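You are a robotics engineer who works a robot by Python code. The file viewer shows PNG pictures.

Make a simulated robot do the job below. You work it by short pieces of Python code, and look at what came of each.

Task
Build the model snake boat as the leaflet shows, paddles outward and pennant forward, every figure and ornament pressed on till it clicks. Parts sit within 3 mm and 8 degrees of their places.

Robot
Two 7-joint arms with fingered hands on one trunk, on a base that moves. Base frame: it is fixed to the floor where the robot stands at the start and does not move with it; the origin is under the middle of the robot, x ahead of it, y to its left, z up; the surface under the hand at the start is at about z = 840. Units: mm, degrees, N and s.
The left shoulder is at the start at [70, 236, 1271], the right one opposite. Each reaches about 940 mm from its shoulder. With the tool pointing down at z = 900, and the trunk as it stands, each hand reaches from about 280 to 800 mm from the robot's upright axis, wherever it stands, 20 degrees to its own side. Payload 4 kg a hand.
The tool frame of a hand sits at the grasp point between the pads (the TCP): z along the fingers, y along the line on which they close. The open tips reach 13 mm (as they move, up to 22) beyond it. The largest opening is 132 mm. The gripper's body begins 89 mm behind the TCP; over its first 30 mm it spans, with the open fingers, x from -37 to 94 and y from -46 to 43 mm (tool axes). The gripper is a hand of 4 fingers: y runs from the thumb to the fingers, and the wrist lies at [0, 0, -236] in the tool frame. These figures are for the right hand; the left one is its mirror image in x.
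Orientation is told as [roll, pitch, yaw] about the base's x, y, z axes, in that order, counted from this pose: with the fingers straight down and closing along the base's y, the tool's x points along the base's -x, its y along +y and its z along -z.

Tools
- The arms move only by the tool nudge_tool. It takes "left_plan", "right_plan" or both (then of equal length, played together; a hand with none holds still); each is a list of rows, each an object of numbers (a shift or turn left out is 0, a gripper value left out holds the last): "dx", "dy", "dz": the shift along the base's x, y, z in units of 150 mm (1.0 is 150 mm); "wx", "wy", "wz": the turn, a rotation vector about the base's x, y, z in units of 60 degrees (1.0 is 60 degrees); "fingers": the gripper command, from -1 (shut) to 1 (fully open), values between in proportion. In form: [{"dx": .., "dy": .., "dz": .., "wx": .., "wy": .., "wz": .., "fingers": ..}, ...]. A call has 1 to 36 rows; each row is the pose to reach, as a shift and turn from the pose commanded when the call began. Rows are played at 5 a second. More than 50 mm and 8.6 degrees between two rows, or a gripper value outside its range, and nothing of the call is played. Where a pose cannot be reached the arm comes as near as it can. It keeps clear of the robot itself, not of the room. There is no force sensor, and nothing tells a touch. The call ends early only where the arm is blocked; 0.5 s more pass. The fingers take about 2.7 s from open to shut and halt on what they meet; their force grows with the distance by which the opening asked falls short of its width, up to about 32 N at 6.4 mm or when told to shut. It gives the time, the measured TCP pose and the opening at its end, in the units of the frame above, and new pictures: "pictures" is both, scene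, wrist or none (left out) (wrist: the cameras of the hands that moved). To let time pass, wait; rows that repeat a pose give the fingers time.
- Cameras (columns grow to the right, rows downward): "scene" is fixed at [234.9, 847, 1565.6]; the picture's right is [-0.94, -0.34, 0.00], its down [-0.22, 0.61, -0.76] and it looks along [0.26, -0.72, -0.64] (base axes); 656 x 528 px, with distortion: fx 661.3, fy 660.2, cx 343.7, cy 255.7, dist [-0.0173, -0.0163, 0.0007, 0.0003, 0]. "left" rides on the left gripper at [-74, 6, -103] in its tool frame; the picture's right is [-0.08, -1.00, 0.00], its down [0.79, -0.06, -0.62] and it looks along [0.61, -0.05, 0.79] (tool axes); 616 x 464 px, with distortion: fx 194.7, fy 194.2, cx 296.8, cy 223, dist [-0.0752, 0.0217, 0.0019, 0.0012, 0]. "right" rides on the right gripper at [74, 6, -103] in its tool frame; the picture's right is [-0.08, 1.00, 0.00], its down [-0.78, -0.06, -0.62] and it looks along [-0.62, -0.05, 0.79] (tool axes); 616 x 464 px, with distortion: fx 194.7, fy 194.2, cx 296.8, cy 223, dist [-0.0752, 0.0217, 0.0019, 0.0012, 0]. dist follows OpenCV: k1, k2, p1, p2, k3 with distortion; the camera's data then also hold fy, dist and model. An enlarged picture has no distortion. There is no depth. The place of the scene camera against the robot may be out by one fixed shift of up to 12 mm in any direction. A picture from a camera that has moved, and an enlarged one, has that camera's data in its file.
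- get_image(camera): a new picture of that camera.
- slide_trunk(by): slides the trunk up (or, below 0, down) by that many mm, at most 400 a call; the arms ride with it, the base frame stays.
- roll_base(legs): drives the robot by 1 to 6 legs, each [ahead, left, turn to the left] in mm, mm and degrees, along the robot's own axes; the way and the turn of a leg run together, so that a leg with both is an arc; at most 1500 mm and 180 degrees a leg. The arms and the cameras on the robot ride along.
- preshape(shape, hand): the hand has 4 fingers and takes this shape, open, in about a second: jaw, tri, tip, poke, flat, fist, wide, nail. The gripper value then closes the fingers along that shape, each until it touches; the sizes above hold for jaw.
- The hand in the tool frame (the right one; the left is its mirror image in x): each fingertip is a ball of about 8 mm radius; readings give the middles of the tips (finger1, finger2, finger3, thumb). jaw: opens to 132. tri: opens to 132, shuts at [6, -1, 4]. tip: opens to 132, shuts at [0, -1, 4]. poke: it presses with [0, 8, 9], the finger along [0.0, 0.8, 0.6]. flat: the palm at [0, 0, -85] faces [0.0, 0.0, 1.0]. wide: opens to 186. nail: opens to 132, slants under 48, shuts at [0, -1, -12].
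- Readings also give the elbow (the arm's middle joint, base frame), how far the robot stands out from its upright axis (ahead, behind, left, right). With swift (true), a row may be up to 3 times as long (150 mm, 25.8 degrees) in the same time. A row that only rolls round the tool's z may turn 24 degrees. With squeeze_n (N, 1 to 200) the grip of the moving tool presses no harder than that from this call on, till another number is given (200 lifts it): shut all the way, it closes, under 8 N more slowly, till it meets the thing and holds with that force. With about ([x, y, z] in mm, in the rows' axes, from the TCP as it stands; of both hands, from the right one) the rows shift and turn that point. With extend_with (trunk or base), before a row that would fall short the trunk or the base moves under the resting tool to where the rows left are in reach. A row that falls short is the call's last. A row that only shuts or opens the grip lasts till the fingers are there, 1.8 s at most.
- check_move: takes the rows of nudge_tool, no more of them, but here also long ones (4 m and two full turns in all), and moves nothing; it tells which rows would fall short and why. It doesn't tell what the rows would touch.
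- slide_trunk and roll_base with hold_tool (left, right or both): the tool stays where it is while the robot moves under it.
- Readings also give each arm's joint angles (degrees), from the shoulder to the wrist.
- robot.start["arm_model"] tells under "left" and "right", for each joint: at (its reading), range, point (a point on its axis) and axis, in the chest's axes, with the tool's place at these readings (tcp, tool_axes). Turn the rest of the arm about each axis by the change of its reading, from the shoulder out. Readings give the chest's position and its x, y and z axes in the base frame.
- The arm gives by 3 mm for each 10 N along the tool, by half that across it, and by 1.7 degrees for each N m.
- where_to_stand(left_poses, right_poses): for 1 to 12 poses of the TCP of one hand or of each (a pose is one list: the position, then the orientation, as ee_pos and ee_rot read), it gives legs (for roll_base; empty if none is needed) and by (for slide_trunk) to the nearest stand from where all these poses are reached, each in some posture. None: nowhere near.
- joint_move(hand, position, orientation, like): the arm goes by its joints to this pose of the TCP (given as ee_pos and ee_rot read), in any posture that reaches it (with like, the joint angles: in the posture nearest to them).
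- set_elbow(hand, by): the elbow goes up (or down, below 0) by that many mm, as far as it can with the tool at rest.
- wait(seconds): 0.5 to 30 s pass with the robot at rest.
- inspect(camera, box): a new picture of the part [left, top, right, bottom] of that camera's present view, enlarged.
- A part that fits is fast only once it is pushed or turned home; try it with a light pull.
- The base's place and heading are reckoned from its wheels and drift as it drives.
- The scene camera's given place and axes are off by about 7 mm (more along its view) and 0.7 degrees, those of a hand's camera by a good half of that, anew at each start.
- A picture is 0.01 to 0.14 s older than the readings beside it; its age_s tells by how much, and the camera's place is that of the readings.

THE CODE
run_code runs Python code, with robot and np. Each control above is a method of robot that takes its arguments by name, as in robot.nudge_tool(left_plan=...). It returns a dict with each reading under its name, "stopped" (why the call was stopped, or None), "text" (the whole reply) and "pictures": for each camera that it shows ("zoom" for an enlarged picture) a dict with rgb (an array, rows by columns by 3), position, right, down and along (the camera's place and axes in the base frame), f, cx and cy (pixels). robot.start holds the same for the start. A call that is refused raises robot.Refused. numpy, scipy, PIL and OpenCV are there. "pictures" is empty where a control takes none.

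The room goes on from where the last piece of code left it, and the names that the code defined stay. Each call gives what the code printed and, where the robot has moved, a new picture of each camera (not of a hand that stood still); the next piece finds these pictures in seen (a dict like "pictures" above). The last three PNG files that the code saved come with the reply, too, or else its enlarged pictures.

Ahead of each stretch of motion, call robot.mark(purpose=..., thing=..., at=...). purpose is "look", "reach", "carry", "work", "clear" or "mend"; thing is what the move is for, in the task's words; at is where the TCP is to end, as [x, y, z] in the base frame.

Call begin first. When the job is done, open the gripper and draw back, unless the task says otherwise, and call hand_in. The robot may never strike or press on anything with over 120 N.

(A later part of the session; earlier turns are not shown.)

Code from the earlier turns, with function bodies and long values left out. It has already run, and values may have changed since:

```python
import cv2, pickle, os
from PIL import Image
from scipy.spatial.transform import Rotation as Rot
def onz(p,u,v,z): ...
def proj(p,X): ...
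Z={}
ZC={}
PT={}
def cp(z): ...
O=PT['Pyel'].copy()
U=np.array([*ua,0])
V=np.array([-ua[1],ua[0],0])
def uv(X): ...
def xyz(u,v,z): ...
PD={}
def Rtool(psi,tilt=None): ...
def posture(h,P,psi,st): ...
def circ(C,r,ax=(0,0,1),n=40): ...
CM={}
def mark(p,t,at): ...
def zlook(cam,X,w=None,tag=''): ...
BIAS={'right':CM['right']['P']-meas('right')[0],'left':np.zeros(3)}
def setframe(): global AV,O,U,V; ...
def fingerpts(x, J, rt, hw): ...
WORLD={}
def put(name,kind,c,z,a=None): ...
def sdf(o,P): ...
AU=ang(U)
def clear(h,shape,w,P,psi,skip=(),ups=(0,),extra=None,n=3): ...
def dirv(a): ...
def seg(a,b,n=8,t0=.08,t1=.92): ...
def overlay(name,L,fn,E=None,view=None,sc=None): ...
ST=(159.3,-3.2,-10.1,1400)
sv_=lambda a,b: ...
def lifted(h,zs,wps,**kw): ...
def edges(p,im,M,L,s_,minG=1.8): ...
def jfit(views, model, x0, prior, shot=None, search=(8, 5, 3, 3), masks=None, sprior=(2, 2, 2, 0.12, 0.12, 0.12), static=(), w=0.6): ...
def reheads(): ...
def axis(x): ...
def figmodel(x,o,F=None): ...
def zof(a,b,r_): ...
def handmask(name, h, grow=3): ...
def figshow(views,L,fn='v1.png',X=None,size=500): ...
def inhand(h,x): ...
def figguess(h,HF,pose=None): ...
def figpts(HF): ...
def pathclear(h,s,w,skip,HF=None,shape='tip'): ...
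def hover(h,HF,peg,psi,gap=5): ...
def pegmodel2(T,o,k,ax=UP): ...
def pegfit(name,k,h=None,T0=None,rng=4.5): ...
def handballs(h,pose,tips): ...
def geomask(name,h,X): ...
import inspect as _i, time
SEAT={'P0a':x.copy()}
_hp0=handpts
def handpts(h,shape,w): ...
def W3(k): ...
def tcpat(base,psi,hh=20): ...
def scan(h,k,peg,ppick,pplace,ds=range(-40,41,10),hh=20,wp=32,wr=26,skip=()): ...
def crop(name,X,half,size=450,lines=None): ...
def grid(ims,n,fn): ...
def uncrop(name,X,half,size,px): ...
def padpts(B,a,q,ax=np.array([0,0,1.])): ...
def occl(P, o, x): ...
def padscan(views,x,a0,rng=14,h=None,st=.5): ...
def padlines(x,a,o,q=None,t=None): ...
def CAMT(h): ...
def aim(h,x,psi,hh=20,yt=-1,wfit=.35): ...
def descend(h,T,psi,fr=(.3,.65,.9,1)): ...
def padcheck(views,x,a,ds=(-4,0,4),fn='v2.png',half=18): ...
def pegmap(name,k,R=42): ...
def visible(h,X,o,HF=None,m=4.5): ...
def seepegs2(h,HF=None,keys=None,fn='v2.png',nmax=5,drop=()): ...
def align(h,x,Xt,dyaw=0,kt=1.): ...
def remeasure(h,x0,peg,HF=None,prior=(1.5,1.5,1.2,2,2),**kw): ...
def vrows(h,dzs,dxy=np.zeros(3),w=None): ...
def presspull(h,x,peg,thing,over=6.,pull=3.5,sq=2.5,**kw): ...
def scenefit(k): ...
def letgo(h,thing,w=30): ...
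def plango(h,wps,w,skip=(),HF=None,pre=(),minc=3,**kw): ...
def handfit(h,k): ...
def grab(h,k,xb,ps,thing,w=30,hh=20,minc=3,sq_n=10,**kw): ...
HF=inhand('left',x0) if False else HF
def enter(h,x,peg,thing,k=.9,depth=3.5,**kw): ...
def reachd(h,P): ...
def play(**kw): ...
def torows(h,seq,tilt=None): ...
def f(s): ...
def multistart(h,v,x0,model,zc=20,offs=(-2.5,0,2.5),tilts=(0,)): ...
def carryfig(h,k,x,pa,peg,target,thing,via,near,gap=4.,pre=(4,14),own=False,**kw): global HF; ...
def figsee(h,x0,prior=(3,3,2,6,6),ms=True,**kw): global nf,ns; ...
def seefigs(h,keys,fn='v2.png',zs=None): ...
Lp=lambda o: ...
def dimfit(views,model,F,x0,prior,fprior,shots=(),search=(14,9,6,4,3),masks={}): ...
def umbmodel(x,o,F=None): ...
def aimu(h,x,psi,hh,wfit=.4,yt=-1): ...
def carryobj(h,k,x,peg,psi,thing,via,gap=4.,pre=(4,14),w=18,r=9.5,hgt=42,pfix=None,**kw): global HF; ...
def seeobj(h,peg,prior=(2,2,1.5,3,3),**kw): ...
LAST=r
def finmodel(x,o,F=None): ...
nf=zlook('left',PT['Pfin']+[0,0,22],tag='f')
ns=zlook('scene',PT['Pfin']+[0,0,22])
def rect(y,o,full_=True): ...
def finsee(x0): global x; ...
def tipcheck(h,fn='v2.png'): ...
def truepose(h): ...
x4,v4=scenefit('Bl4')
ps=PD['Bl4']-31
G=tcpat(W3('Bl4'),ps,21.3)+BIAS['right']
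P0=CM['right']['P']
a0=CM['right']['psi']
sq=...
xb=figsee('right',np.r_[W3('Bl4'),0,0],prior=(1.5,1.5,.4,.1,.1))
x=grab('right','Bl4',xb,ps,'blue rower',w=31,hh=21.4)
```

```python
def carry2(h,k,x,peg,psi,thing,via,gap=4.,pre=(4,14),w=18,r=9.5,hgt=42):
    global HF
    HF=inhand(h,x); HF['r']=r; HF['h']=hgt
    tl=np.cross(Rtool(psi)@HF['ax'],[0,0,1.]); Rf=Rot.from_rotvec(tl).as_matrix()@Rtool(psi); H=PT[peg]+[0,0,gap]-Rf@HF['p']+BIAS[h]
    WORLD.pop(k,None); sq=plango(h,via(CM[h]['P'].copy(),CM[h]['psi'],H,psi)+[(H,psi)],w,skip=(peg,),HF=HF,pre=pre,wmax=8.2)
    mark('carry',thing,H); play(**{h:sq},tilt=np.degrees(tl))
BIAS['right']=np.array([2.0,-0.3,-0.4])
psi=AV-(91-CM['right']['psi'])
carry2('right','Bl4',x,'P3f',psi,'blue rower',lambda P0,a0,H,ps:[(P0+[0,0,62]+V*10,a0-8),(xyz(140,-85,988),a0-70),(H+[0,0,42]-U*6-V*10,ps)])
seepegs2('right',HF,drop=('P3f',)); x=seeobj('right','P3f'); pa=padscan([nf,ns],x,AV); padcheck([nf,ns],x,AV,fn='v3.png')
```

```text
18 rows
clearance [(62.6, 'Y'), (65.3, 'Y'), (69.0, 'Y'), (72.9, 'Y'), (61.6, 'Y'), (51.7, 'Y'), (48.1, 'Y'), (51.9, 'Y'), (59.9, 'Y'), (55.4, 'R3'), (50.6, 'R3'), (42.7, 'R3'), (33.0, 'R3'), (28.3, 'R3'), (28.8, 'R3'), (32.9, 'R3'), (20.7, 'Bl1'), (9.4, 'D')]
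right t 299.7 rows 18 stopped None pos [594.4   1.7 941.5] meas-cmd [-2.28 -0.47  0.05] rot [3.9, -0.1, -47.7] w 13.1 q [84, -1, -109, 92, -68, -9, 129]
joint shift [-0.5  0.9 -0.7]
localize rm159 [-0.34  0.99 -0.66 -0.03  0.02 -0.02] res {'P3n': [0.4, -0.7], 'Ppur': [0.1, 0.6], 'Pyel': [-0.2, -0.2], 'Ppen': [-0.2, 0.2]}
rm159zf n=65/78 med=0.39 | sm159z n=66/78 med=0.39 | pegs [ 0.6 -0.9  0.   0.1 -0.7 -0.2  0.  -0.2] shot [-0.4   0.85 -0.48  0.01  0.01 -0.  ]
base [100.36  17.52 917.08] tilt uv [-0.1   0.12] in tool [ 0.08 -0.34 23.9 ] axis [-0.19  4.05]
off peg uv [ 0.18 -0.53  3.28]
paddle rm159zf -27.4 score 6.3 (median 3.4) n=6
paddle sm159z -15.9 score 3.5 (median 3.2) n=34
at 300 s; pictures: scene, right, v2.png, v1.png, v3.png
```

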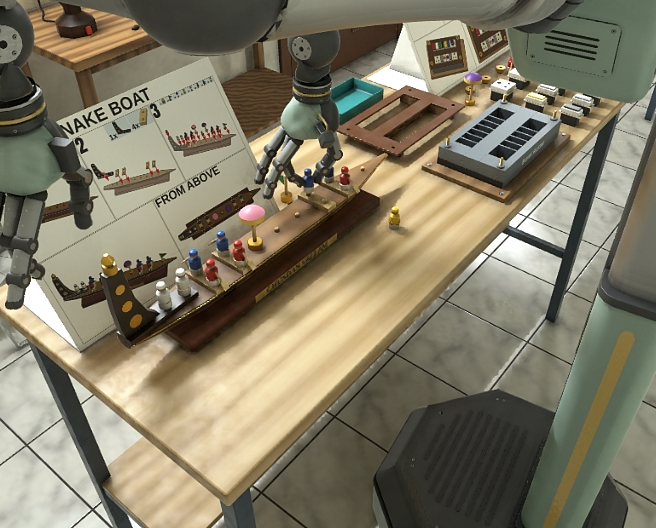

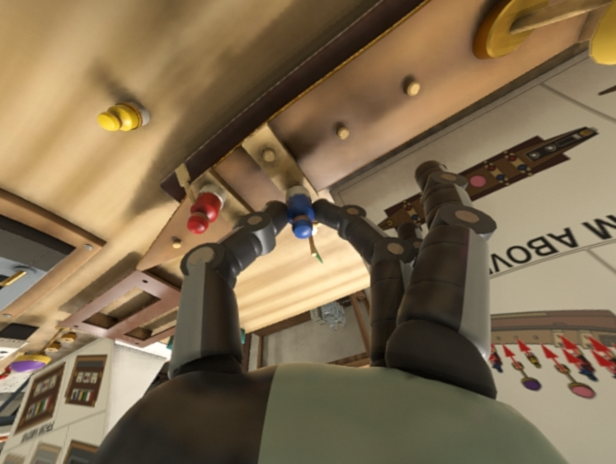

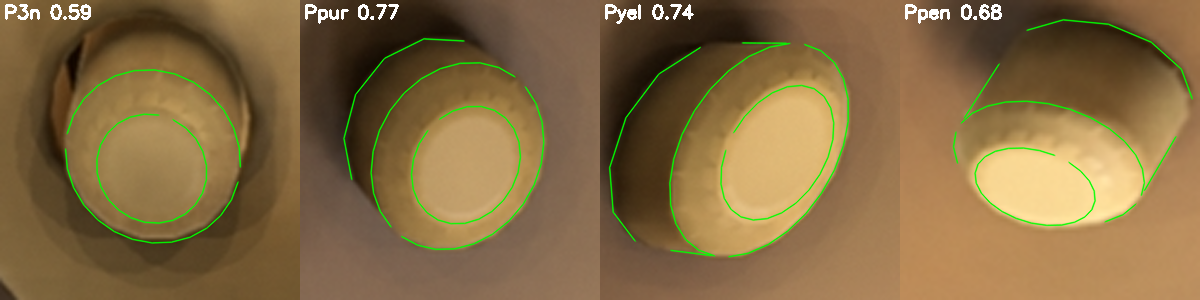

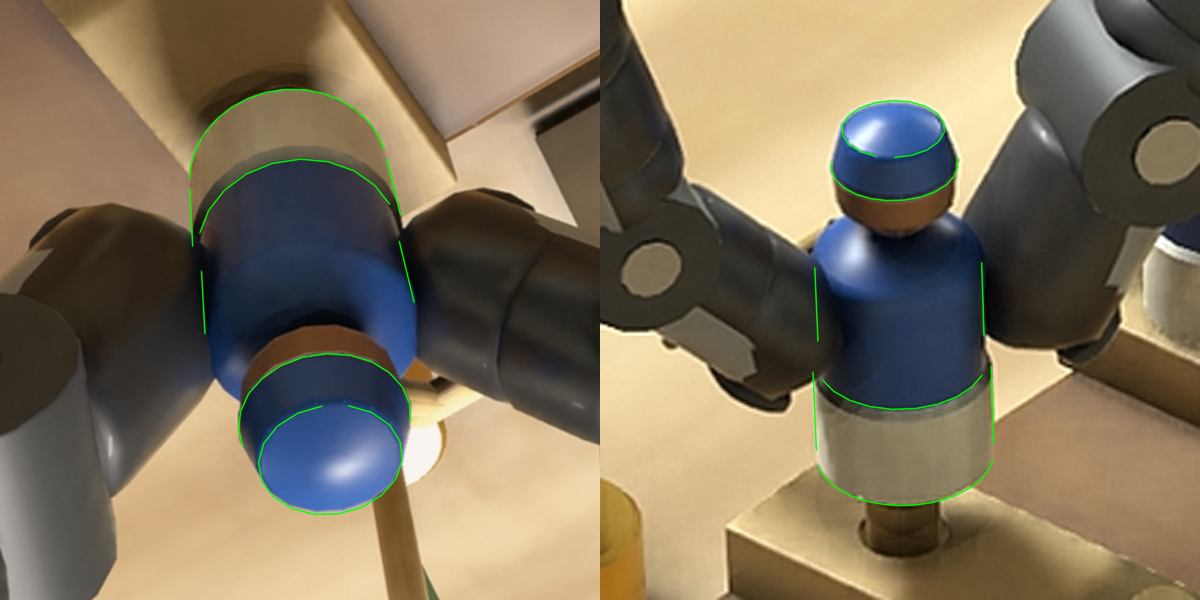

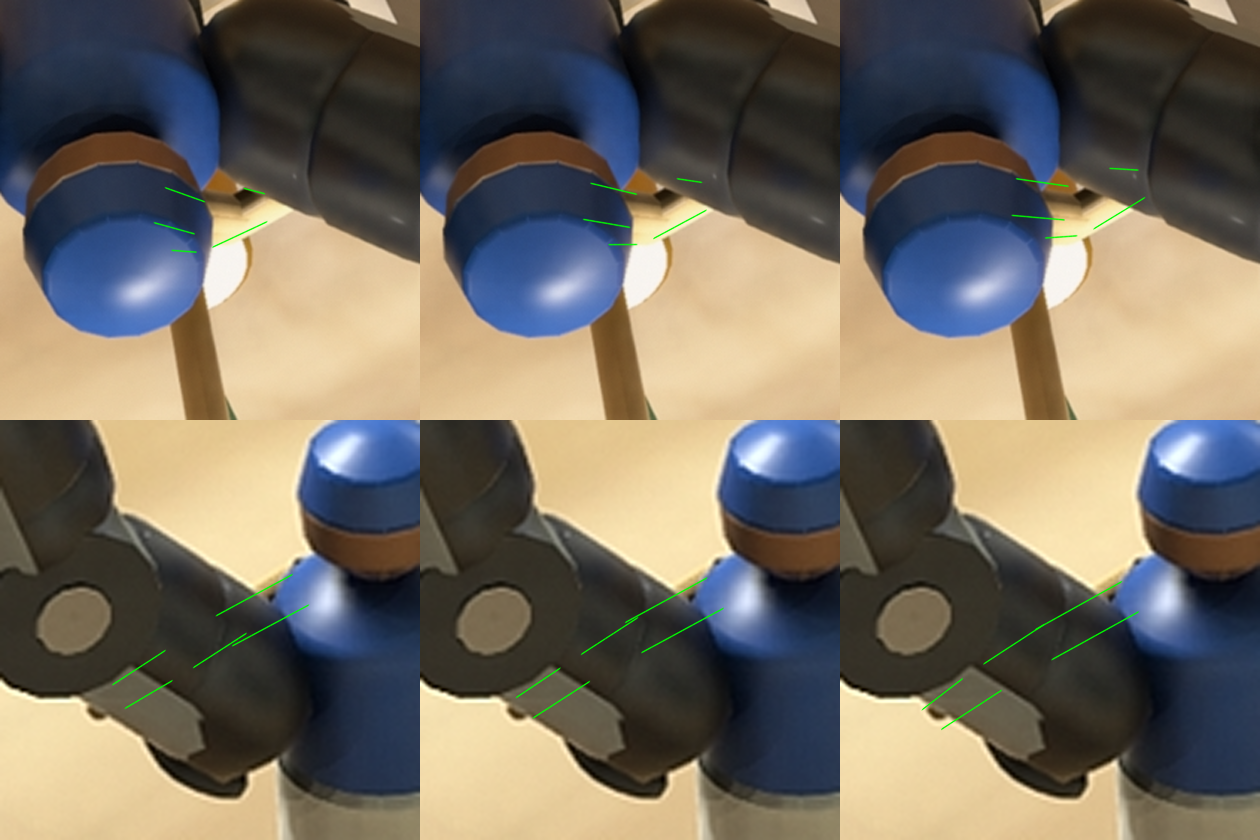

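```python
x=enter('right',x,'P3f','blue rower',k=.95)
if PT['P3f'][2]-x[2]>2: x=presspull('right',x,'P3f','blue rower',over=5.5)
```

```text
right t 300.5 stopped None pos [595.4, 1.4, 934.5] meas-cmd [-1.81 -0.77 -0.17] rot [3.9, -0.2, -48.3] w 13.0
rm160zf n=65/78 med=0.45 | sm160z n=70/78 med=0.39 shot [ 0.14 -0.21  0.39 -0.01 -0.03 -0.  ]
base [100.04  18.53 910.09] tilt uv [0.1  0.75] in tool [-0.09 -0.4  24.62] axis [-0.88  4.11]
depth 3.7
right t 301.6 stopped None pos [594.0, 1.8, 930.3] meas-cmd [-3.21 -0.37  4.41] rot [4.0, -0.2, -48.2] w 13.2
rm161zf n=63/78 med=0.48 | sm161z n=66/78 med=0.36 shot [-0.75 -0.14 -1.03  0.01 -0.03 -0.  ]
base [100.42  18.28 907.05] tilt uv [0.55 0.58] in tool [-0.18 -0.26 22.81] axis [-1.01  3.82]
pressed depth 6.8 [[22.7, 77.7, 2.4], [-0.8, 13.8, 5.2], [-23.1, 77.7, 4.6], [-0.1, -16.3, 3.9]]
right t 302.9 stopped None pos [594.5, 2.7, 934.0] meas-cmd [-2.71  0.53 -0.89] rot [3.9, -0.2, -48.1] w 12.8
rm162zf n=69/78 med=0.46 | sm162z n=69/78 med=0.41 shot [-0.21  0.96 -0.45  0.01 -0.02  0.  ]
base [100.72  18.53 906.78] tilt uv [0.68 0.56] in tool [-0.64 -0.35 26.27] axis [-0.99  3.65]
pulled: rise -0.28 HOLDS
at 303 s; pictures: scene, right, v3.png, v1.png
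```

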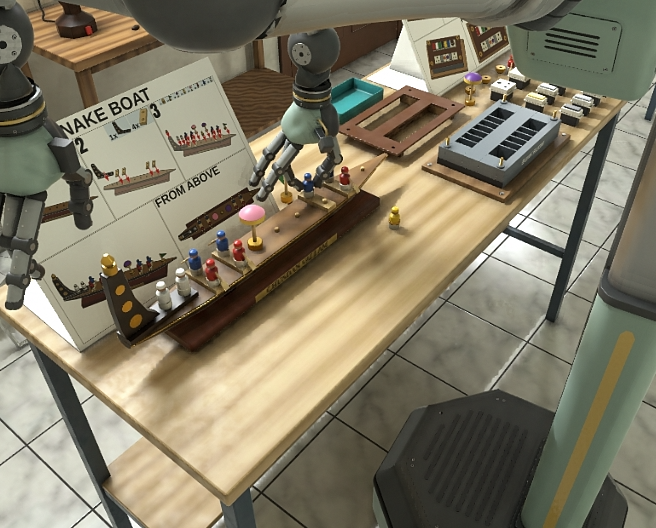

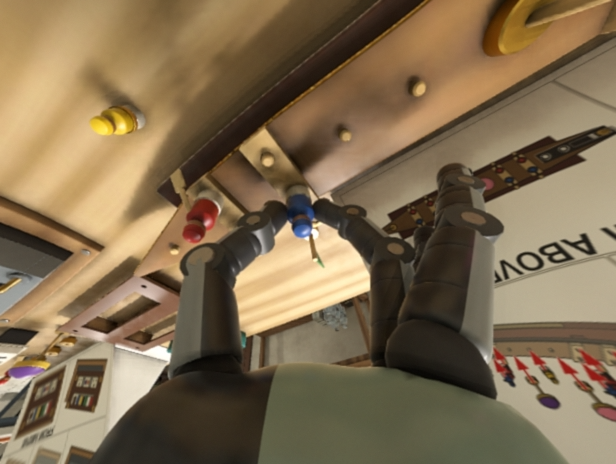

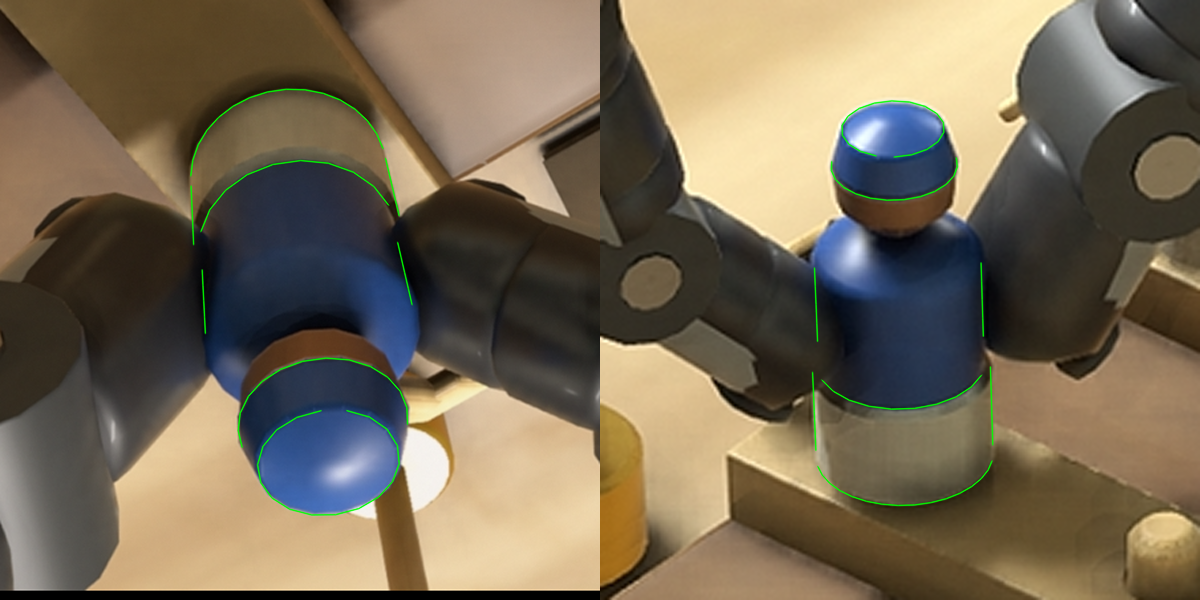

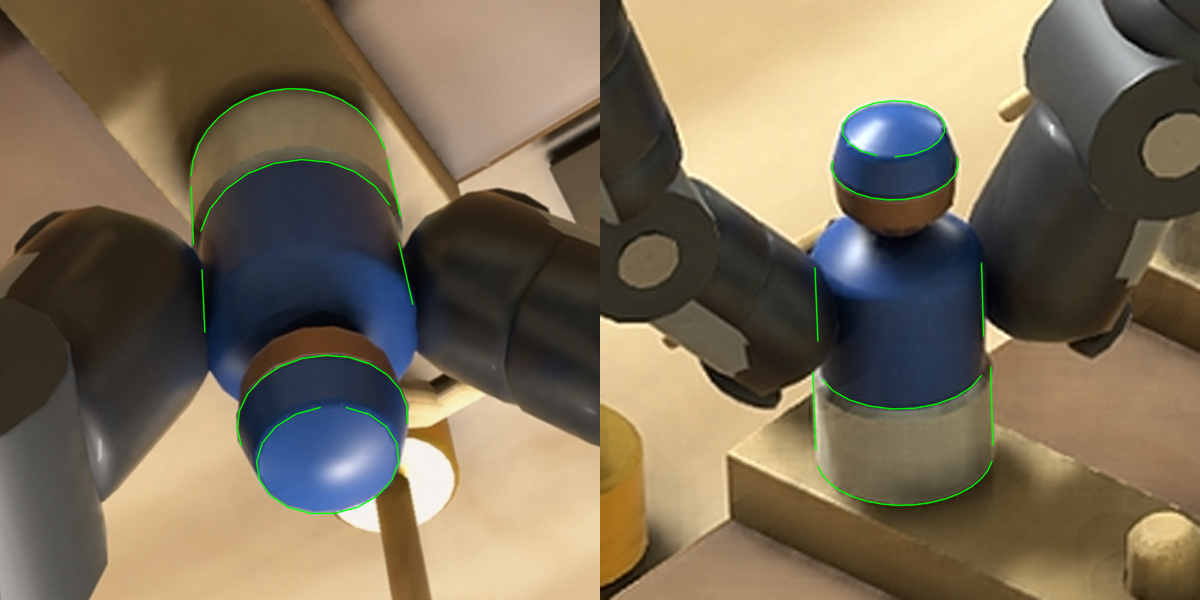

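```python
SEAT['P3f']=x.copy(); put('Bl4','fig',PT['P3f'],906.9,AV)
FAR=zlook('scene',xyz(820,20,860),w=150,tag='far'); Image.fromarray(cv2.resize(Z[FAR]['rgb'],None,fx=2,fy=2,interpolation=cv2.INTER_CUBIC)).save('v1.png')
x5,v5=scenefit('R4'); a5=padscan([v5],x5,110,rng=60)[0]
grid([crop(v5,x5[:3]+[0,0,20],50,600,lines=l) for l in(None,lambda o:figmodel(x5,o)+padlines(x5,a5,o))],2,'v2.png')
```

```text
R4 [898.14  34.14 841.34] [-0.33  1.16] sm162zR4 n=57/78 med=0.53 shot [
paddle sm162zR4 95.5 score 8.8 (median 4.3) n=40
at 303 s; pictures: v1.png, v2.png
```

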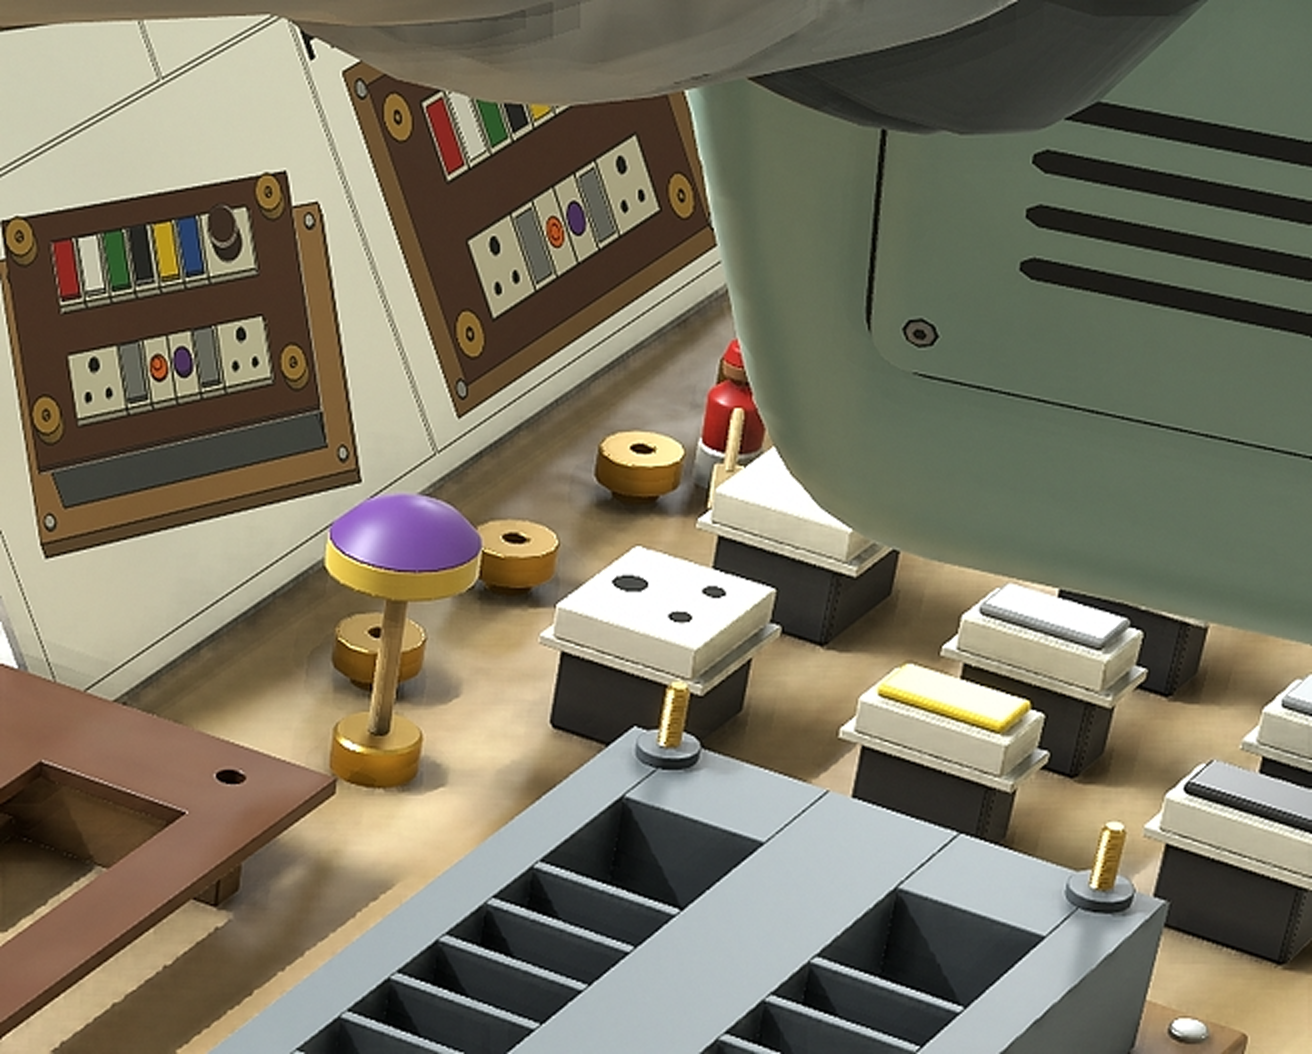

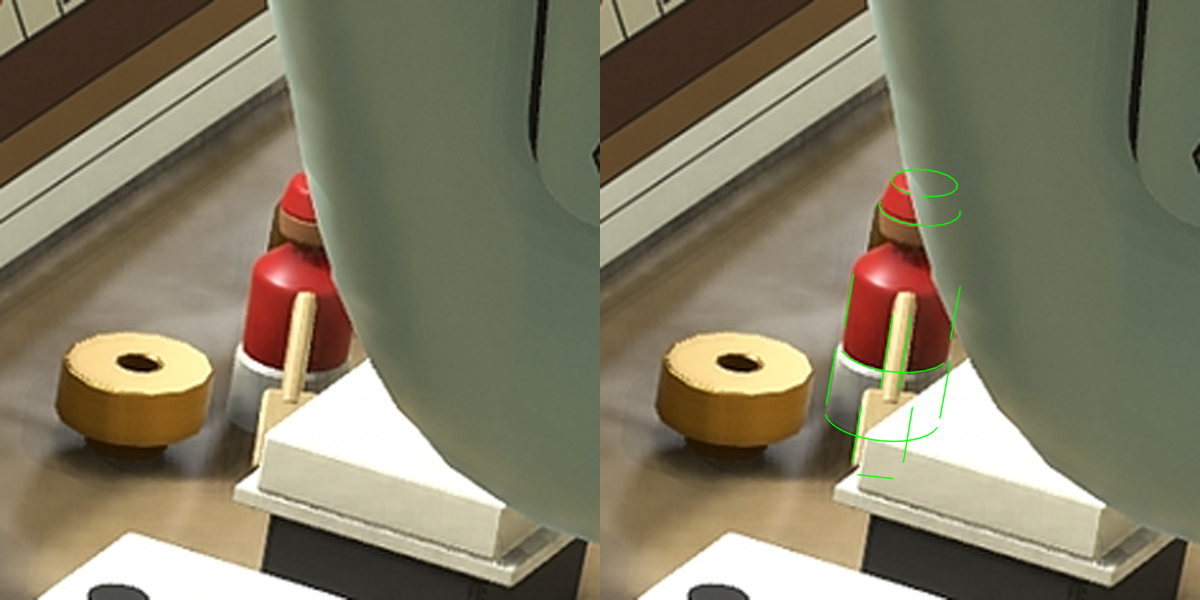

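```python
pf=cp(FAR); ZF=840.0
Q=lambda u_,v_,z:uv(onz(pf,(u_+.5)/2-.5,(v_+.5)/2-.5,ZF+z))
print('leaf bottom',Q(90,700,0),Q(400,495,0),Q(725,290,0))
for nm,px in dict(n1=(640,448),n2=(515,537),n3=(378,630)).items(): print(nm,[Q(*px,z)[:2] for z in(13,15,17)])
print('nut n1 bottom',Q(638,506,0),'n2',Q(512,598,0),'n3',Q(375,692,0))
print('purple base front',Q(374,787,0),'canopy',Q(404,538,66))
print('mod A bottom',Q(551,724,0),'top',[Q(*p,34)[:2] for p in((556,606),(636,546),(775,587),(697,652))])
print('mod B bottom',Q(713,610,0),Q(824,646,0),Q(890,592,0),'top',[Q(*p,34)[:2] for p in((715,490),(775,447),(851,533))])
print('frame corner',[Q(335,775,z) for z in(15,20,25)],Q(218,906,0))
x5,info=jfit([v5],figmodel,np.r_[x5[:2],ZF,0,0],np.array([5,5,.05,.05,.05]),search=(9,5,3,3),masks={v5:np.zeros(Z[v5]['rgb'].shape[:2],bool)}); print(uv(x5[:3]))
print([k for k in Z if k[0]=='s' and 'z' not in k][:5],[k for k in Z if not k[1]=='m'][:80])
```

```text
leaf bottom [665.9  106.03 840.  ] [831.61 103.96 840.  ] [1022.55   97.98  840.  ]
n1 [array([877.41,  52.64]), array([873.29,  50.81]), array([869.17,  48.98])]
n2 [array([803.01,  52.5 ]), array([799.1 ,  50.67]), array([795.19,  48.84])]
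n3 [array([728.33,  53.73]), array([724.63,  51.9 ]), array([720.93,  50.06])]
nut n1 bottom [868.92  46.43 840.  ] n2 [793.56  46.07 840.  ] n3 [719.28  47.5  840.  ]
purple base front [671.38  20.18 840.  ] canopy [680.56  26.4  906.  ]
mod A bottom [733.15   0.66 840.  ] top [array([732.  ,   4.31]), array([777.98,   4.78]), array([779.46, -36.39]), array([731.72, -37.91])]
mod B bottom [822.7   -1.74 840.  ] [822.32 -36.24 840.  ] [864.5 -35.6 840. ] top [array([823.18,   4.3 ]), array([858.85,   4.06]), array([822.49, -37.49])]
frame corner [array([644.6 ,  18.71, 855.  ]), array([635.91,  14.36, 860.  ]), array([627.22,  10.02, 865.  ])] [589.6  19.2 840. ]
[900.88  35.35 840.  ]
['s6', 's7', 's8', 's11', 's12'] ['l1', 'l2', 'l3', 's6', 's7', 's8', 'r9', 'r10', 's11', 'r1', 'r2', 's12', 'r5', 'l4', 's13', 'sfull0', 's14', 's15', 'r6', 'l5', 's20', 's21', 'l20', 's22', 's23', 's24', 'r20', 'r21', 'r22', 'l21', 'l22', 'r23', 's25', 'lnow', 'lnz', 's30']
at 303 s; pictures: none, as the robot has not moved
```

```python
X4=xyz(930,0,855); cands=[]
for k,p in Z.items():
    if k not in ZC: continue
    try: q=cp(k)
    except Exception: continue
    d=(X4-q['position'])@q['along']
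    if d<50: continue
    px=proj(q,X4); Hh,W=p['rgb'].shape[:2]
    if 15<px[0]<W-15 and 15<px[1]<Hh-15: cands.append((round(float(q['f']/d),2),k,np.round(q['position']).tolist()))
cands.sort(reverse=True); print([c for c in cands if not(c[1].startswith('sm') and 'z' not in c[1])][:25])
sel=[c[1] for c in cands if not c[1].startswith('sm')][:6]
ims=[]
for k in sel:
    im=crop(k,X4,130,450); cv2.putText(im,k,(4,18),0,.6,(255,0,0),2); ims.append(im)
grid(ims,3,'v1.png')
```

```text
[(2.36, 's15', [234.0, 862.0, 1569.0]), (2.35, 'sm162zR4', [234.0, 862.0, 1569.0]), (1.93, 'r23', [460.0, -155.0, 1396.0]), (1.85, 's8', [234.0, 862.0, 1569.0]), (1.72, 'sm162zfar', [234.0, 862.0, 1569.0]), (0.4, 'sfull0', [234.0, 862.0, 1569.0]), (0.39, 'lm139', [445.0, -103.0, 961.0]), (0.38, 'lm137', [444.0, -103.0, 992.0]), (0.35, 'lm58', [486.0, 245.0, 940.0]), (0.34, 'lm59', [487.0, 245.0, 972.0]), (0.33, 'lm56', [490.0, 248.0, 1001.0]), (0.27, 'lm54', [520.0, 240.0, 941.0]), (0.27, 'lm52', [531.0, 236.0, 965.0]), (0.25, 'lm49', [530.0, 237.0, 1027.0])]
at 303 s; pictures: v1.png
```

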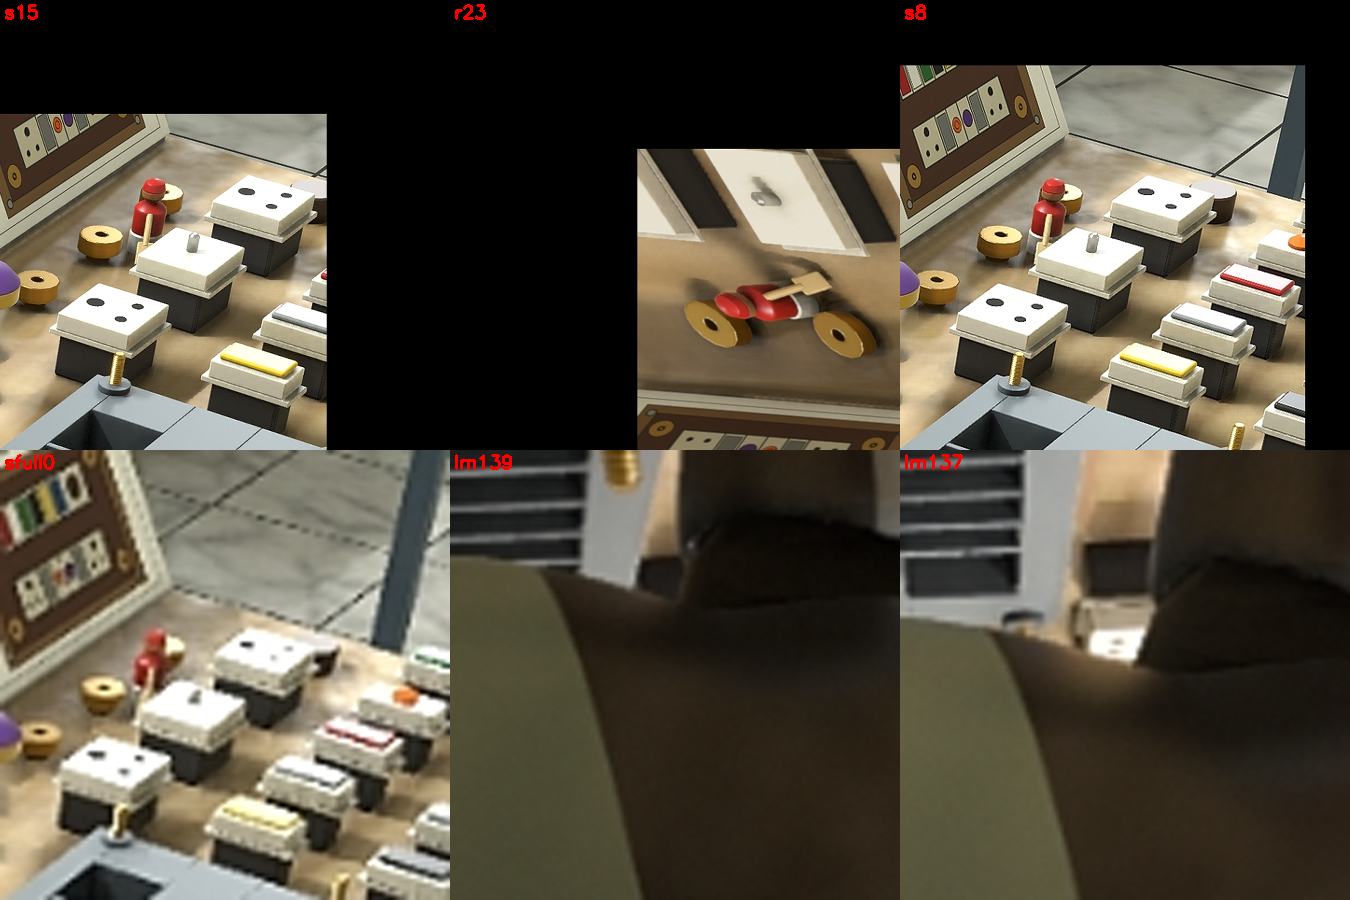

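```python
p8=cp('s8'); print(Z['s8']['rgb'].shape); c=proj(p8,xyz(900,0,855)); l,t=int(c[0]-260),int(max(c[1]-200,0)); print(l,t)
im=Z['s8']['rgb'][t:t+420,max(l,0):l+480]; l=max(l,0); Image.fromarray(cv2.resize(im,None,fx=3,fy=3,interpolation=cv2.INTER_CUBIC)).save('v1.png'); print(im.shape)
```

```text
(527, 656, 3)
177 0
(420, 479, 3)
at 303 s; pictures: v1.png
```

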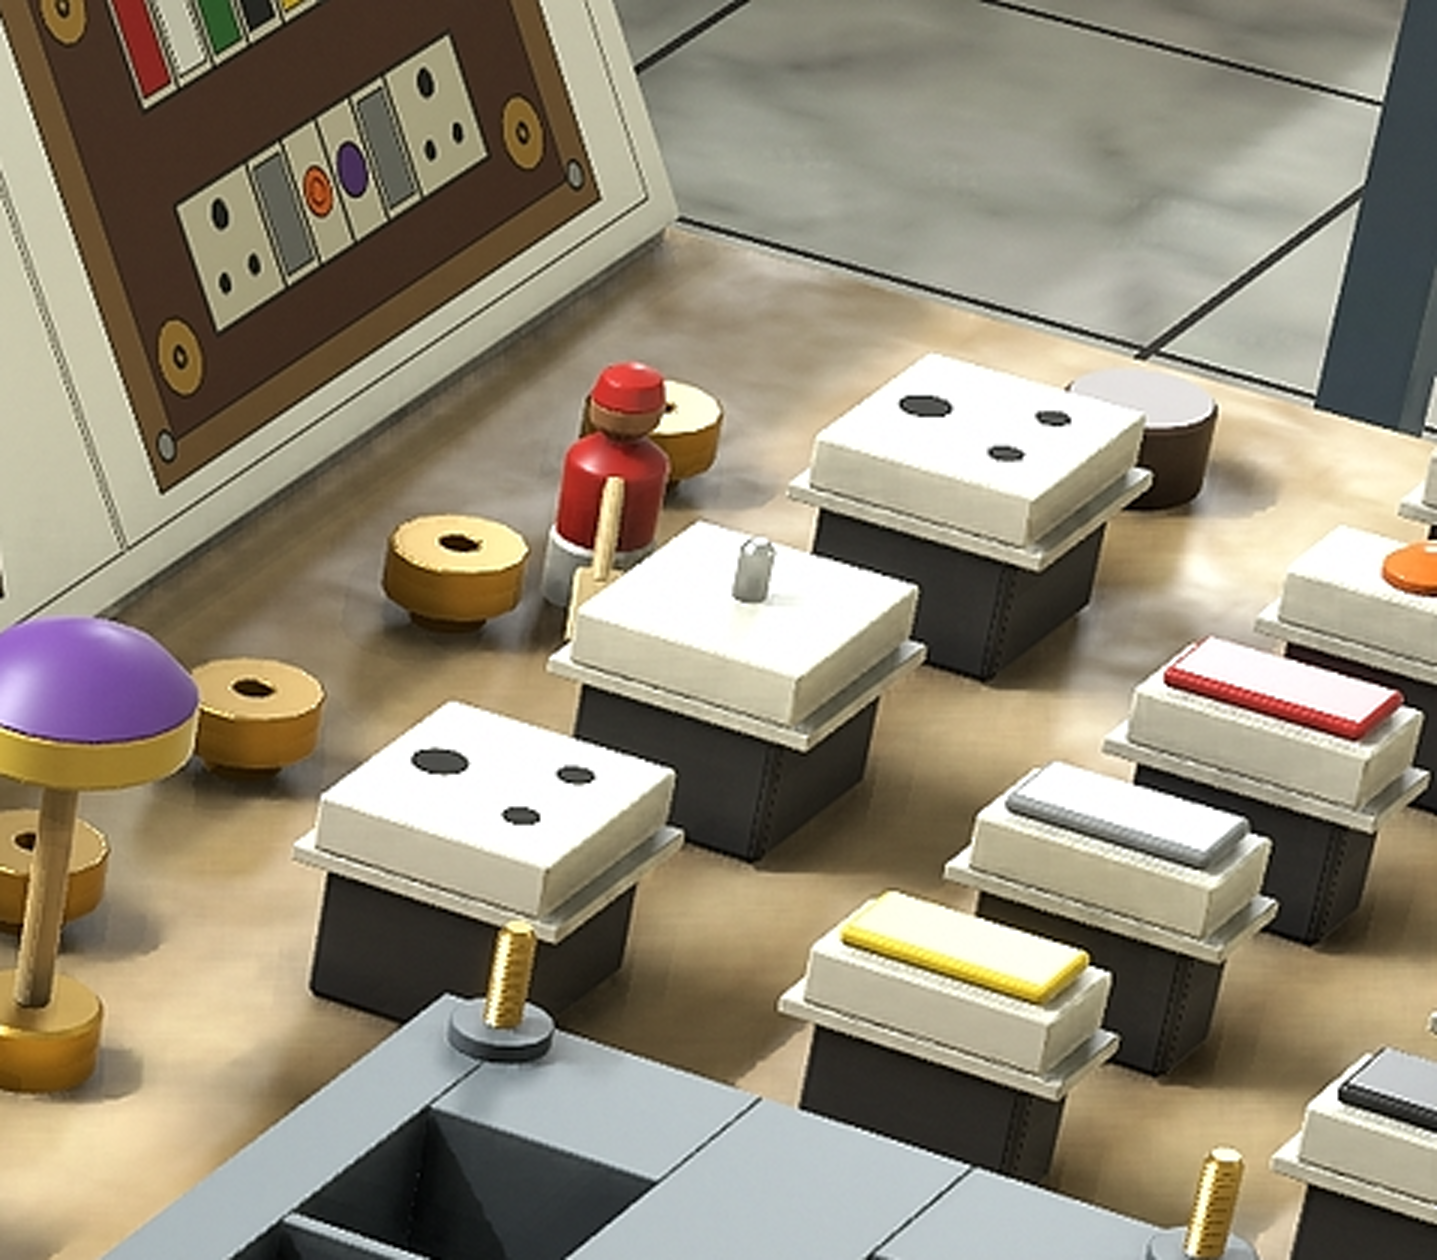

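```python
Q=lambda u_,v_,z:uv(onz(p8,(u_+.5)/3-.5+177,(v_+.5)/3-.5,ZF+z))[:2]
print('C top',[Q(*p,34) for p in((813,437),(933,352),(1146,415),(1030,505))],'bottom',Q(985,678,0),Q(1092,600,0))
print('B top',[Q(*p,34) for p in((573,617),(700,521),(918,588),(795,683))],'bottom',Q(752,860,0),Q(862,778,0),'pin',Q(750,600,34))
print('A top',[Q(*p,34) for p in((320,795),(452,702),(676,772),(545,870))])
print('nut4',Q(668,407,16),'nut3',Q(458,542,16),Q(452,630,0),'knob',Q(1143,398,18),Q(1140,505,0))
print('red sw',[Q(*p,34) for p in((1133,688),(1200,640),(1422,715),(1360,768))],Q(1310,940,0))
print('orange',[Q(*p,34) for p in((1283,578),(1350,527))],'white sw',[Q(*p,34) for p in((975,818),(1045,765),(1272,843),(1210,895))])
print('table end',Q(680,228,0),Q(1400,440,0),'leaf',Q(665,228,0),Q(110,612,0))
def ubox(name,u0,u1,v0,v1,h): WORLD[name]=dict(kind='box',c=xyz((u0+u1)/2,(v0+v1)/2,0)[:2],z=ZF,a=AU,size=((u1-u0)/2,(v1-v0)/2),z1=ZF+h)
def ucyl(name,u_,v_,r,h): WORLD[name]=dict(kind='cyl',c=xyz(u_,v_,0)[:2],z=ZF,a=None,r=r,z1=ZF+h)
```

```text
C top [array([912.96,   4.6 ]), array([959.75,   4.11]), array([959.02, -37.53]), array([911.34, -37.8 ])] bottom [913.73 -35.44] [955.24 -36.49]
B top [array([820.37,   3.7 ]), array([868.84,   4.31]), array([868.27, -37.37]), array([821.17, -37.58])] bottom [823.24 -35.36] [863.81 -36.08] pin [845.64 -16.93]
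A top [array([733.18,   4.89]), array([777.99,   4.3 ]), array([778.15, -37.28]), array([732.37, -36.96])]
nut4 [947.08  46.89] nut3 [871.59  49.67] [871.17  47.76] knob [1001.35  -20.92] [997.91 -25.99]
red sw [array([855.63, -83.11]), array([880.04, -84.07]), array([ 876.92, -125.58]), array([ 851.64, -125.7 ])] [ 856.1  -122.84]
orange [array([911.85, -84.85]), array([938.45, -85.33])] white sw [array([794.1 , -83.64]), array([819.42, -84.15]), array([ 816.67, -125.82]), array([ 792.88, -125.79])]
table end [1057.88   97.74] [1054.82  -51.6 ] leaf [1056.04  100.  ] [838.88  99.23]
at 303 s; pictures: none, as the robot has not moved
```

```python
for nm,u0,u1 in(('A',732,778),('B',821,869),('C',912,960)):
    ubox('mod'+nm,u0,u1,-37.5,4.5,34); ubox('fl'+nm,u0-3,u1+3,-40.5,7.5,26)
ucyl('pinB',846,-17,3,44); ucyl('knob',1001,-21,14,19); ubox('row2',725,1000,-129,-81,38); ubox('row3',725,1000,-220,-165,38)
for i,(u_,v_) in enumerate(((724,51),(798,50),(871.6,49.7),(947,47))): ucyl('nut%d'%i,u_,v_,12.5,16.5)
WORLD['leaf2']=dict(kind='leaf2',c=xyz(850,100,0)[:2],z=ZF,a=None)
_sdf0=sdf
def sdf(o,P):
    if o['kind']=='leaf2':
        q=np.c_[(P-O)@U,(P-O)@V,P[:,2]]; d=(99+(q[:,2]-ZF)*0.54-q[:,1])*0.88
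        return np.hypot(np.maximum(d,0),np.maximum(np.maximum(640-q[:,0],q[:,2]-1107),0))
    return _sdf0(o,P)
_hp1=handpts
def handpts(h,shape,w): return _hp0(h,'tip',w) if shape=='tip0' else _hp1(h,shape,w)
src=_i.getsource(clear).replace("('box','leaf')","('box','leaf','leaf2')"); exec(src)
put('R4','fig',x5,ZF,95.5); PD['R4']=95.5; print(WORLD['swbox'],WORLD['frame'])
for p_ in range(45,96,5):
    print(p_,clear('right','tip0',29,tcpat(W3('R4'),p_,21.5),p_,skip=('R4',),ups=(0,15,30),n=3),clear('right','tip',16,tcpat(W3('R4'),p_,21.5),p_,skip=('R4',),n=1),clear('right','tip',30,tcpat(PT['P3n']-[0,0,9],p_+65.6,21),p_+65.6,skip=('P3n',),ups=(0,15,30),n=2))
print(posture('right',tcpat(W3('R4'),58),58,ST),posture('right',tcpat(PT['P3n'],122),122,ST))
```

```text
{'kind': 'box', 'c': array([ 329.85, -335.15]), 'z': np.float64(840.8850398064299), 'a': -108.79381881844607, 'size': (120, 68), 'z1': np.float64(905.8850398064299)} {'kind': 'box', 'c': array([ 536.32, -389.57]), 'z': np.float64(840.8850398064299), 'a': -108.79381881844607, 'size': (128, 72), 'z1': np.float64(868.8850398064299)}
45 [(0.2, 'modB'), (4.3, 'flB'), (5.1, 'pinB')] [(-16.1, 'modB')] [(2.1, 'Bl4'), (11.2, 'D')]
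50 [(4.3, 'modB'), (5.8, 'row2'), (6.3, 'pinB')] [(-13.3, 'modB')] [(4.6, 'Bl4'), (11.3, 'D')]
55 [(4.9, 'row2'), (7.3, 'modB'), (8.2, 'flC')] [(-10.7, 'modB')] [(6.9, 'Bl4'), (10.7, 'R3')]
60 [(5.0, 'row2'), (6.2, 'flC'), (7.3, 'modC')] [(-7.6, 'flB')] [(7.6, 'R3'), (9.0, 'Bl4')]
65 [(3.9, 'flC'), (4.6, 'modC'), (5.7, 'row2')] [(-4.5, 'flB')] [(4.3, 'R3'), (11.3, 'Bl4')]
70 [(1.7, 'flC'), (1.8, 'modC'), (7.0, 'row2')] [(-5.0, 'modC')] [(1.7, 'R3'), (13.2, 'D')]
75 [(-1.5, 'modC'), (-0.5, 'flC'), (6.1, 'row2')] [(-5.7, 'modC')] [(0.8, 'R3'), (13.5, 'D')]
80 [(-2.5, 'modC'), (-1.3, 'flC'), (5.1, 'row2')] [(-7.6, 'modC')] [(-0.5, 'R3'), (13.6, 'D')]
85 [(-2.5, 'modC'), (-2.0, 'flC'), (4.8, 'row2')] [(-10.3, 'modC')] [(-1.0, 'R3'), (10.1, 'Bl1')]
90 [(-3.0, 'flC'), (-3.0, 'modC'), (3.7, 'nut2')] [(-11.4, 'modC')] [(1.0, 'R3'), (4.5, 'Bl1')]
95 [(-3.9, 'modC'), (-2.8, 'flC'), (1.7, 'nut2')] [(-11.6, 'modC')] [(-1.2, 'Bl1'), (0.1, 'R3')]
(array([  69.35,   80.48, -116.67,   63.3 ,  -45.22,   15.97,  -77.81]), np.float64(30.33297776750682)) (array([  87.54,   -6.67, -115.49,   92.26,  -64.92,   -3.22,  -33.39]), np.float64(16.332118189271473))
at 303 s; pictures: none, as the robot has not moved
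```

```python
def hp(h,w,droop):
    P=_hp0(h,'tip',w)
    if droop:
        y_=droop; z_=-92+np.sqrt(107.2**2-(y_-31)**2); P=np.vstack([P]+[fingerpts(xx,[(y_,z_),(31+(y_-31)*.78,-92+(z_+92)*.78),(31+(y_-31)*.46,-92+(z_+92)*.46),(31,-92)],7.5,10) for xx in(23,-23)])
    return P
def Rtilt(psi,t): return Rot.from_rotvec(np.radians(t)*dirv(psi)).as_matrix()@Rtool(psi)
def clearR(h,w,P,R,skip=(),droop=None,ups=(0,),n=3):
    W=hp(h,w,droop)@R.T+P; W=np.vstack([W+[0,0,u] for u in ups])
    return sorted((round(float(sdf(o,W).min()),1),k) for k,o in WORLD.items() if k not in skip and (o['kind'] in('box','leaf','leaf2') or np.linalg.norm(o['c']-P[:2])<200))[:n]
print((Rtilt(57,5)@[0,100,0])[2])
for p_ in(54,57,60,63):
    for t in(0,5,8):
        R=Rtilt(p_,t); P=W3('R4')+[0,0,21.5]-R@[0,-1,4.3]
        print(p_,t,'open',clearR('right',29,P,R,('R4',),ups=(0,15,30),n=2),'89',clearR('right',16,P,R,('R4',),89,n=1),'78',clearR('right',16,P,R,('R4',),78,n=1))
```

```text
8.715574274765817
54 0 open [(5.0, 'row2'), (6.6, 'modB')] 89 [(-3.0, 'modB')] 78 [(-11.5, 'modB')]
54 5 open [(8.5, 'row2'), (8.7, 'flC')] 89 [(-0.5, 'modB')] 78 [(-9.9, 'modB')]
54 8 open [(8.7, 'flC'), (11.1, 'modC')] 89 [(1.0, 'modB')] 78 [(-8.1, 'modB')]
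57 0 open [(4.9, 'row2'), (7.4, 'flC')] 89 [(-1.8, 'modB')] 78 [(-9.9, 'modB')]
57 5 open [(7.4, 'flC'), (8.2, 'row2')] 89 [(0.7, 'modB')] 78 [(-7.7, 'modB')]
57 8 open [(7.5, 'flC'), (9.5, 'modC')] 89 [(2.1, 'modB')] 78 [(-6.7, 'modB')]
60 0 open [(5.0, 'row2'), (6.2, 'flC')] 89 [(-1.0, 'modB')] 78 [(-7.7, 'flB')]
60 5 open [(6.3, 'flC'), (7.6, 'modC')] 89 [(1.4, 'modB')] 78 [(-6.9, 'modB')]
60 8 open [(6.3, 'flC'), (8.0, 'modC')] 89 [(4.1, 'modB')] 78 [(-5.2, 'modB')]
63 0 open [(4.8, 'flC'), (5.4, 'row2')] 89 [(0.3, 'modB')] 78 [(-5.9, 'flB')]
63 5 open [(5.2, 'flC'), (5.9, 'modC')] 89 [(3.0, 'modB')] 78 [(-4.5, 'modB')]
63 8 open [(5.2, 'flC'), (6.5, 'modC')] 89 [(5.7, 'modB')] 78 [(-3.4, 'modB')]
at 303 s; pictures: none, as the robot has not moved
```

```python
put('purple','umb',xyz(680.6,26.4,0),ZF)
ps=62; Rg=Rtilt(ps,6); G=W3('R4')+[0,0,22]-Rg@[0,-1,4.3]+BIAS['right']; P0=CM['right']['P']; a0=CM['right']['psi']
sq=plango('right',[(P0+[0,0,62],a0),(xyz(400,-10,1005),a0+45),(G+[0,0,125]-U*40,ps),(G+[0,0,45],ps)],32,skip=('P3f',),rad=35,wmax=8.2)
print(robot.check_move(right_plan=torows('right',sq,6*dirv(ps))[0])['text'])
letgo('right','blue rower',31)
mark('reach','red rower',G); play(right=sq,tilt=6*dirv(ps))
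print(LAST['right_fingertips'])
xb=figsee('right',np.r_[W3('R4'),0,0],prior=(3,3,.8,.1,.1),scene=False); padscan([nf],xb,PD['R4'],rng=25)
```

```text
23 rows
clearance [(9.9, 'Bl4'), (27.2, 'Bl4'), (36.9, 'Bl1'), (36.5, 'Bl1'), (38.7, 'R3'), (49.8, 'R3'), (73.8, 'Bl1'), (95.3, 'hull3'), (95.4, 'swbox'), (87.2, 'swbox'), (85.8, 'swbox'), (84.5, 'swbox'), (83.2, 'swbox'), (80.5, 'purple'), (72.6, 'purple'), (72.0, 'purple'), (75.6, 'purple'), (89.8, 'purple'), (96.4, 'leaf2'), (88.3, 'leaf2'), (55.8, 'pinB'), (31.2, 'R4'), (19.7, 'R4')]
every row is in reach
right fingertips at the last pose, as now bent (base frame): [[263.0, -739.0, 923.0], [338.0, -753.0, 907.0], [285.0, -698.0, 923.0], [367.0, -768.0, 906.0]]
right t 304.7 stopped None pos [594.6, 3.3, 937.1] meas-cmd [-2.61  1.13  1.21] rot [3.9, -0.2, -48.1] w 31.1
right t 310.5 rows 23 stopped None pos [ 352.3 -760.   911.3] meas-cmd [-2.53  0.19  0.32] rot [6.0, -0.1, 62.0] w 31.0 q [83, 80, -120, 62, -62, 16, -87]
[[23.1, 102.0, -11.5], [0.7, 23.0, 5.0], [-22.8, 101.8, -11.6], [0.1, -25.2, 4.5]]
rm164zf n=77/78 med=0.64 shot [ 0.23  0.21 -0.01 -0.   -0.01 -0.  ]
base [901.5   35.01 840.  ] tilt uv [-0.69  0.14] in tool [ 0.57 -6.69 71.17] axis [-0.79  5.96]
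paddle rm164zf 95.0 score 5.7 (median 2.7) n=22
at 311 s; pictures: scene, right, v1.png
```

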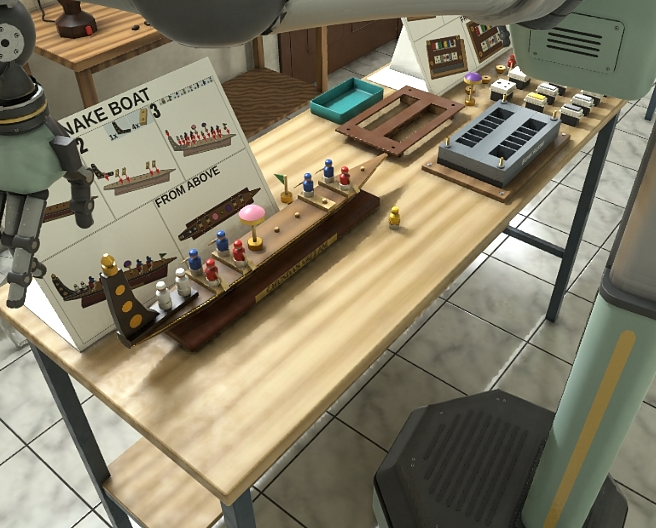

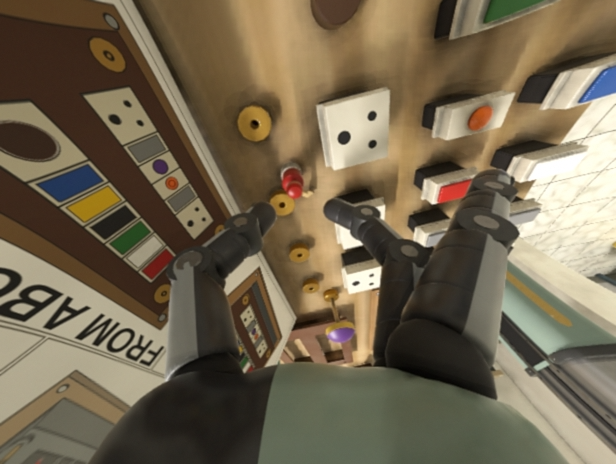

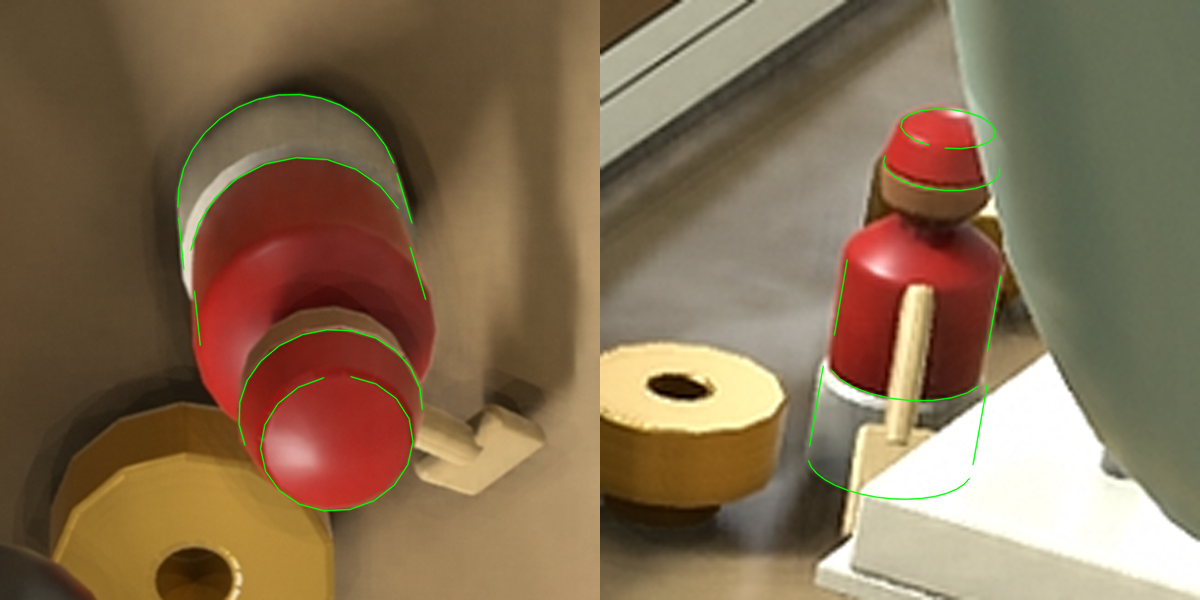

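```python
def wlines(keys):
    L=[]
    for k in keys:
        o=WORLD[k]
        if o['kind']=='box':
            e=dirv(o['a']); f=np.cross([0,0,1],e); c=np.r_[o['c'],o['z1']]; a,b=o['size']; C=[c+e*a*i+f*b*j for i,j in((1,1),(1,-1),(-1,-1),(-1,1),(1,1))]; L+=[seg(C[i],C[i+1],12,0,1) for i in range(4)]
        else: L.append(circ(np.r_[o['c'],o['z1']],o['r']))
    return L
n=zlook('right',xyz(890,-20,865),w=300,tag='wide'); overlay(n,wlines(['modA','modB','modC','flC','pinB','nut1','nut2','nut3','knob'])+[seg(xyz(800,-81,ZF+38),xyz(960,-81,ZF+38),12)],'v1.png',sc=2)
PURR=zlook('right',W3('purple')+[0,0,40],tag='pur'); Image.fromarray(crop(PURR,W3('purple')+[0,0,40],70,700,lines=lambda o:umbmodel(np.r_[W3('purple'),0,0],o))).save('v2.png')
```

```text
at 311 s; pictures: v1.png, v2.png
```

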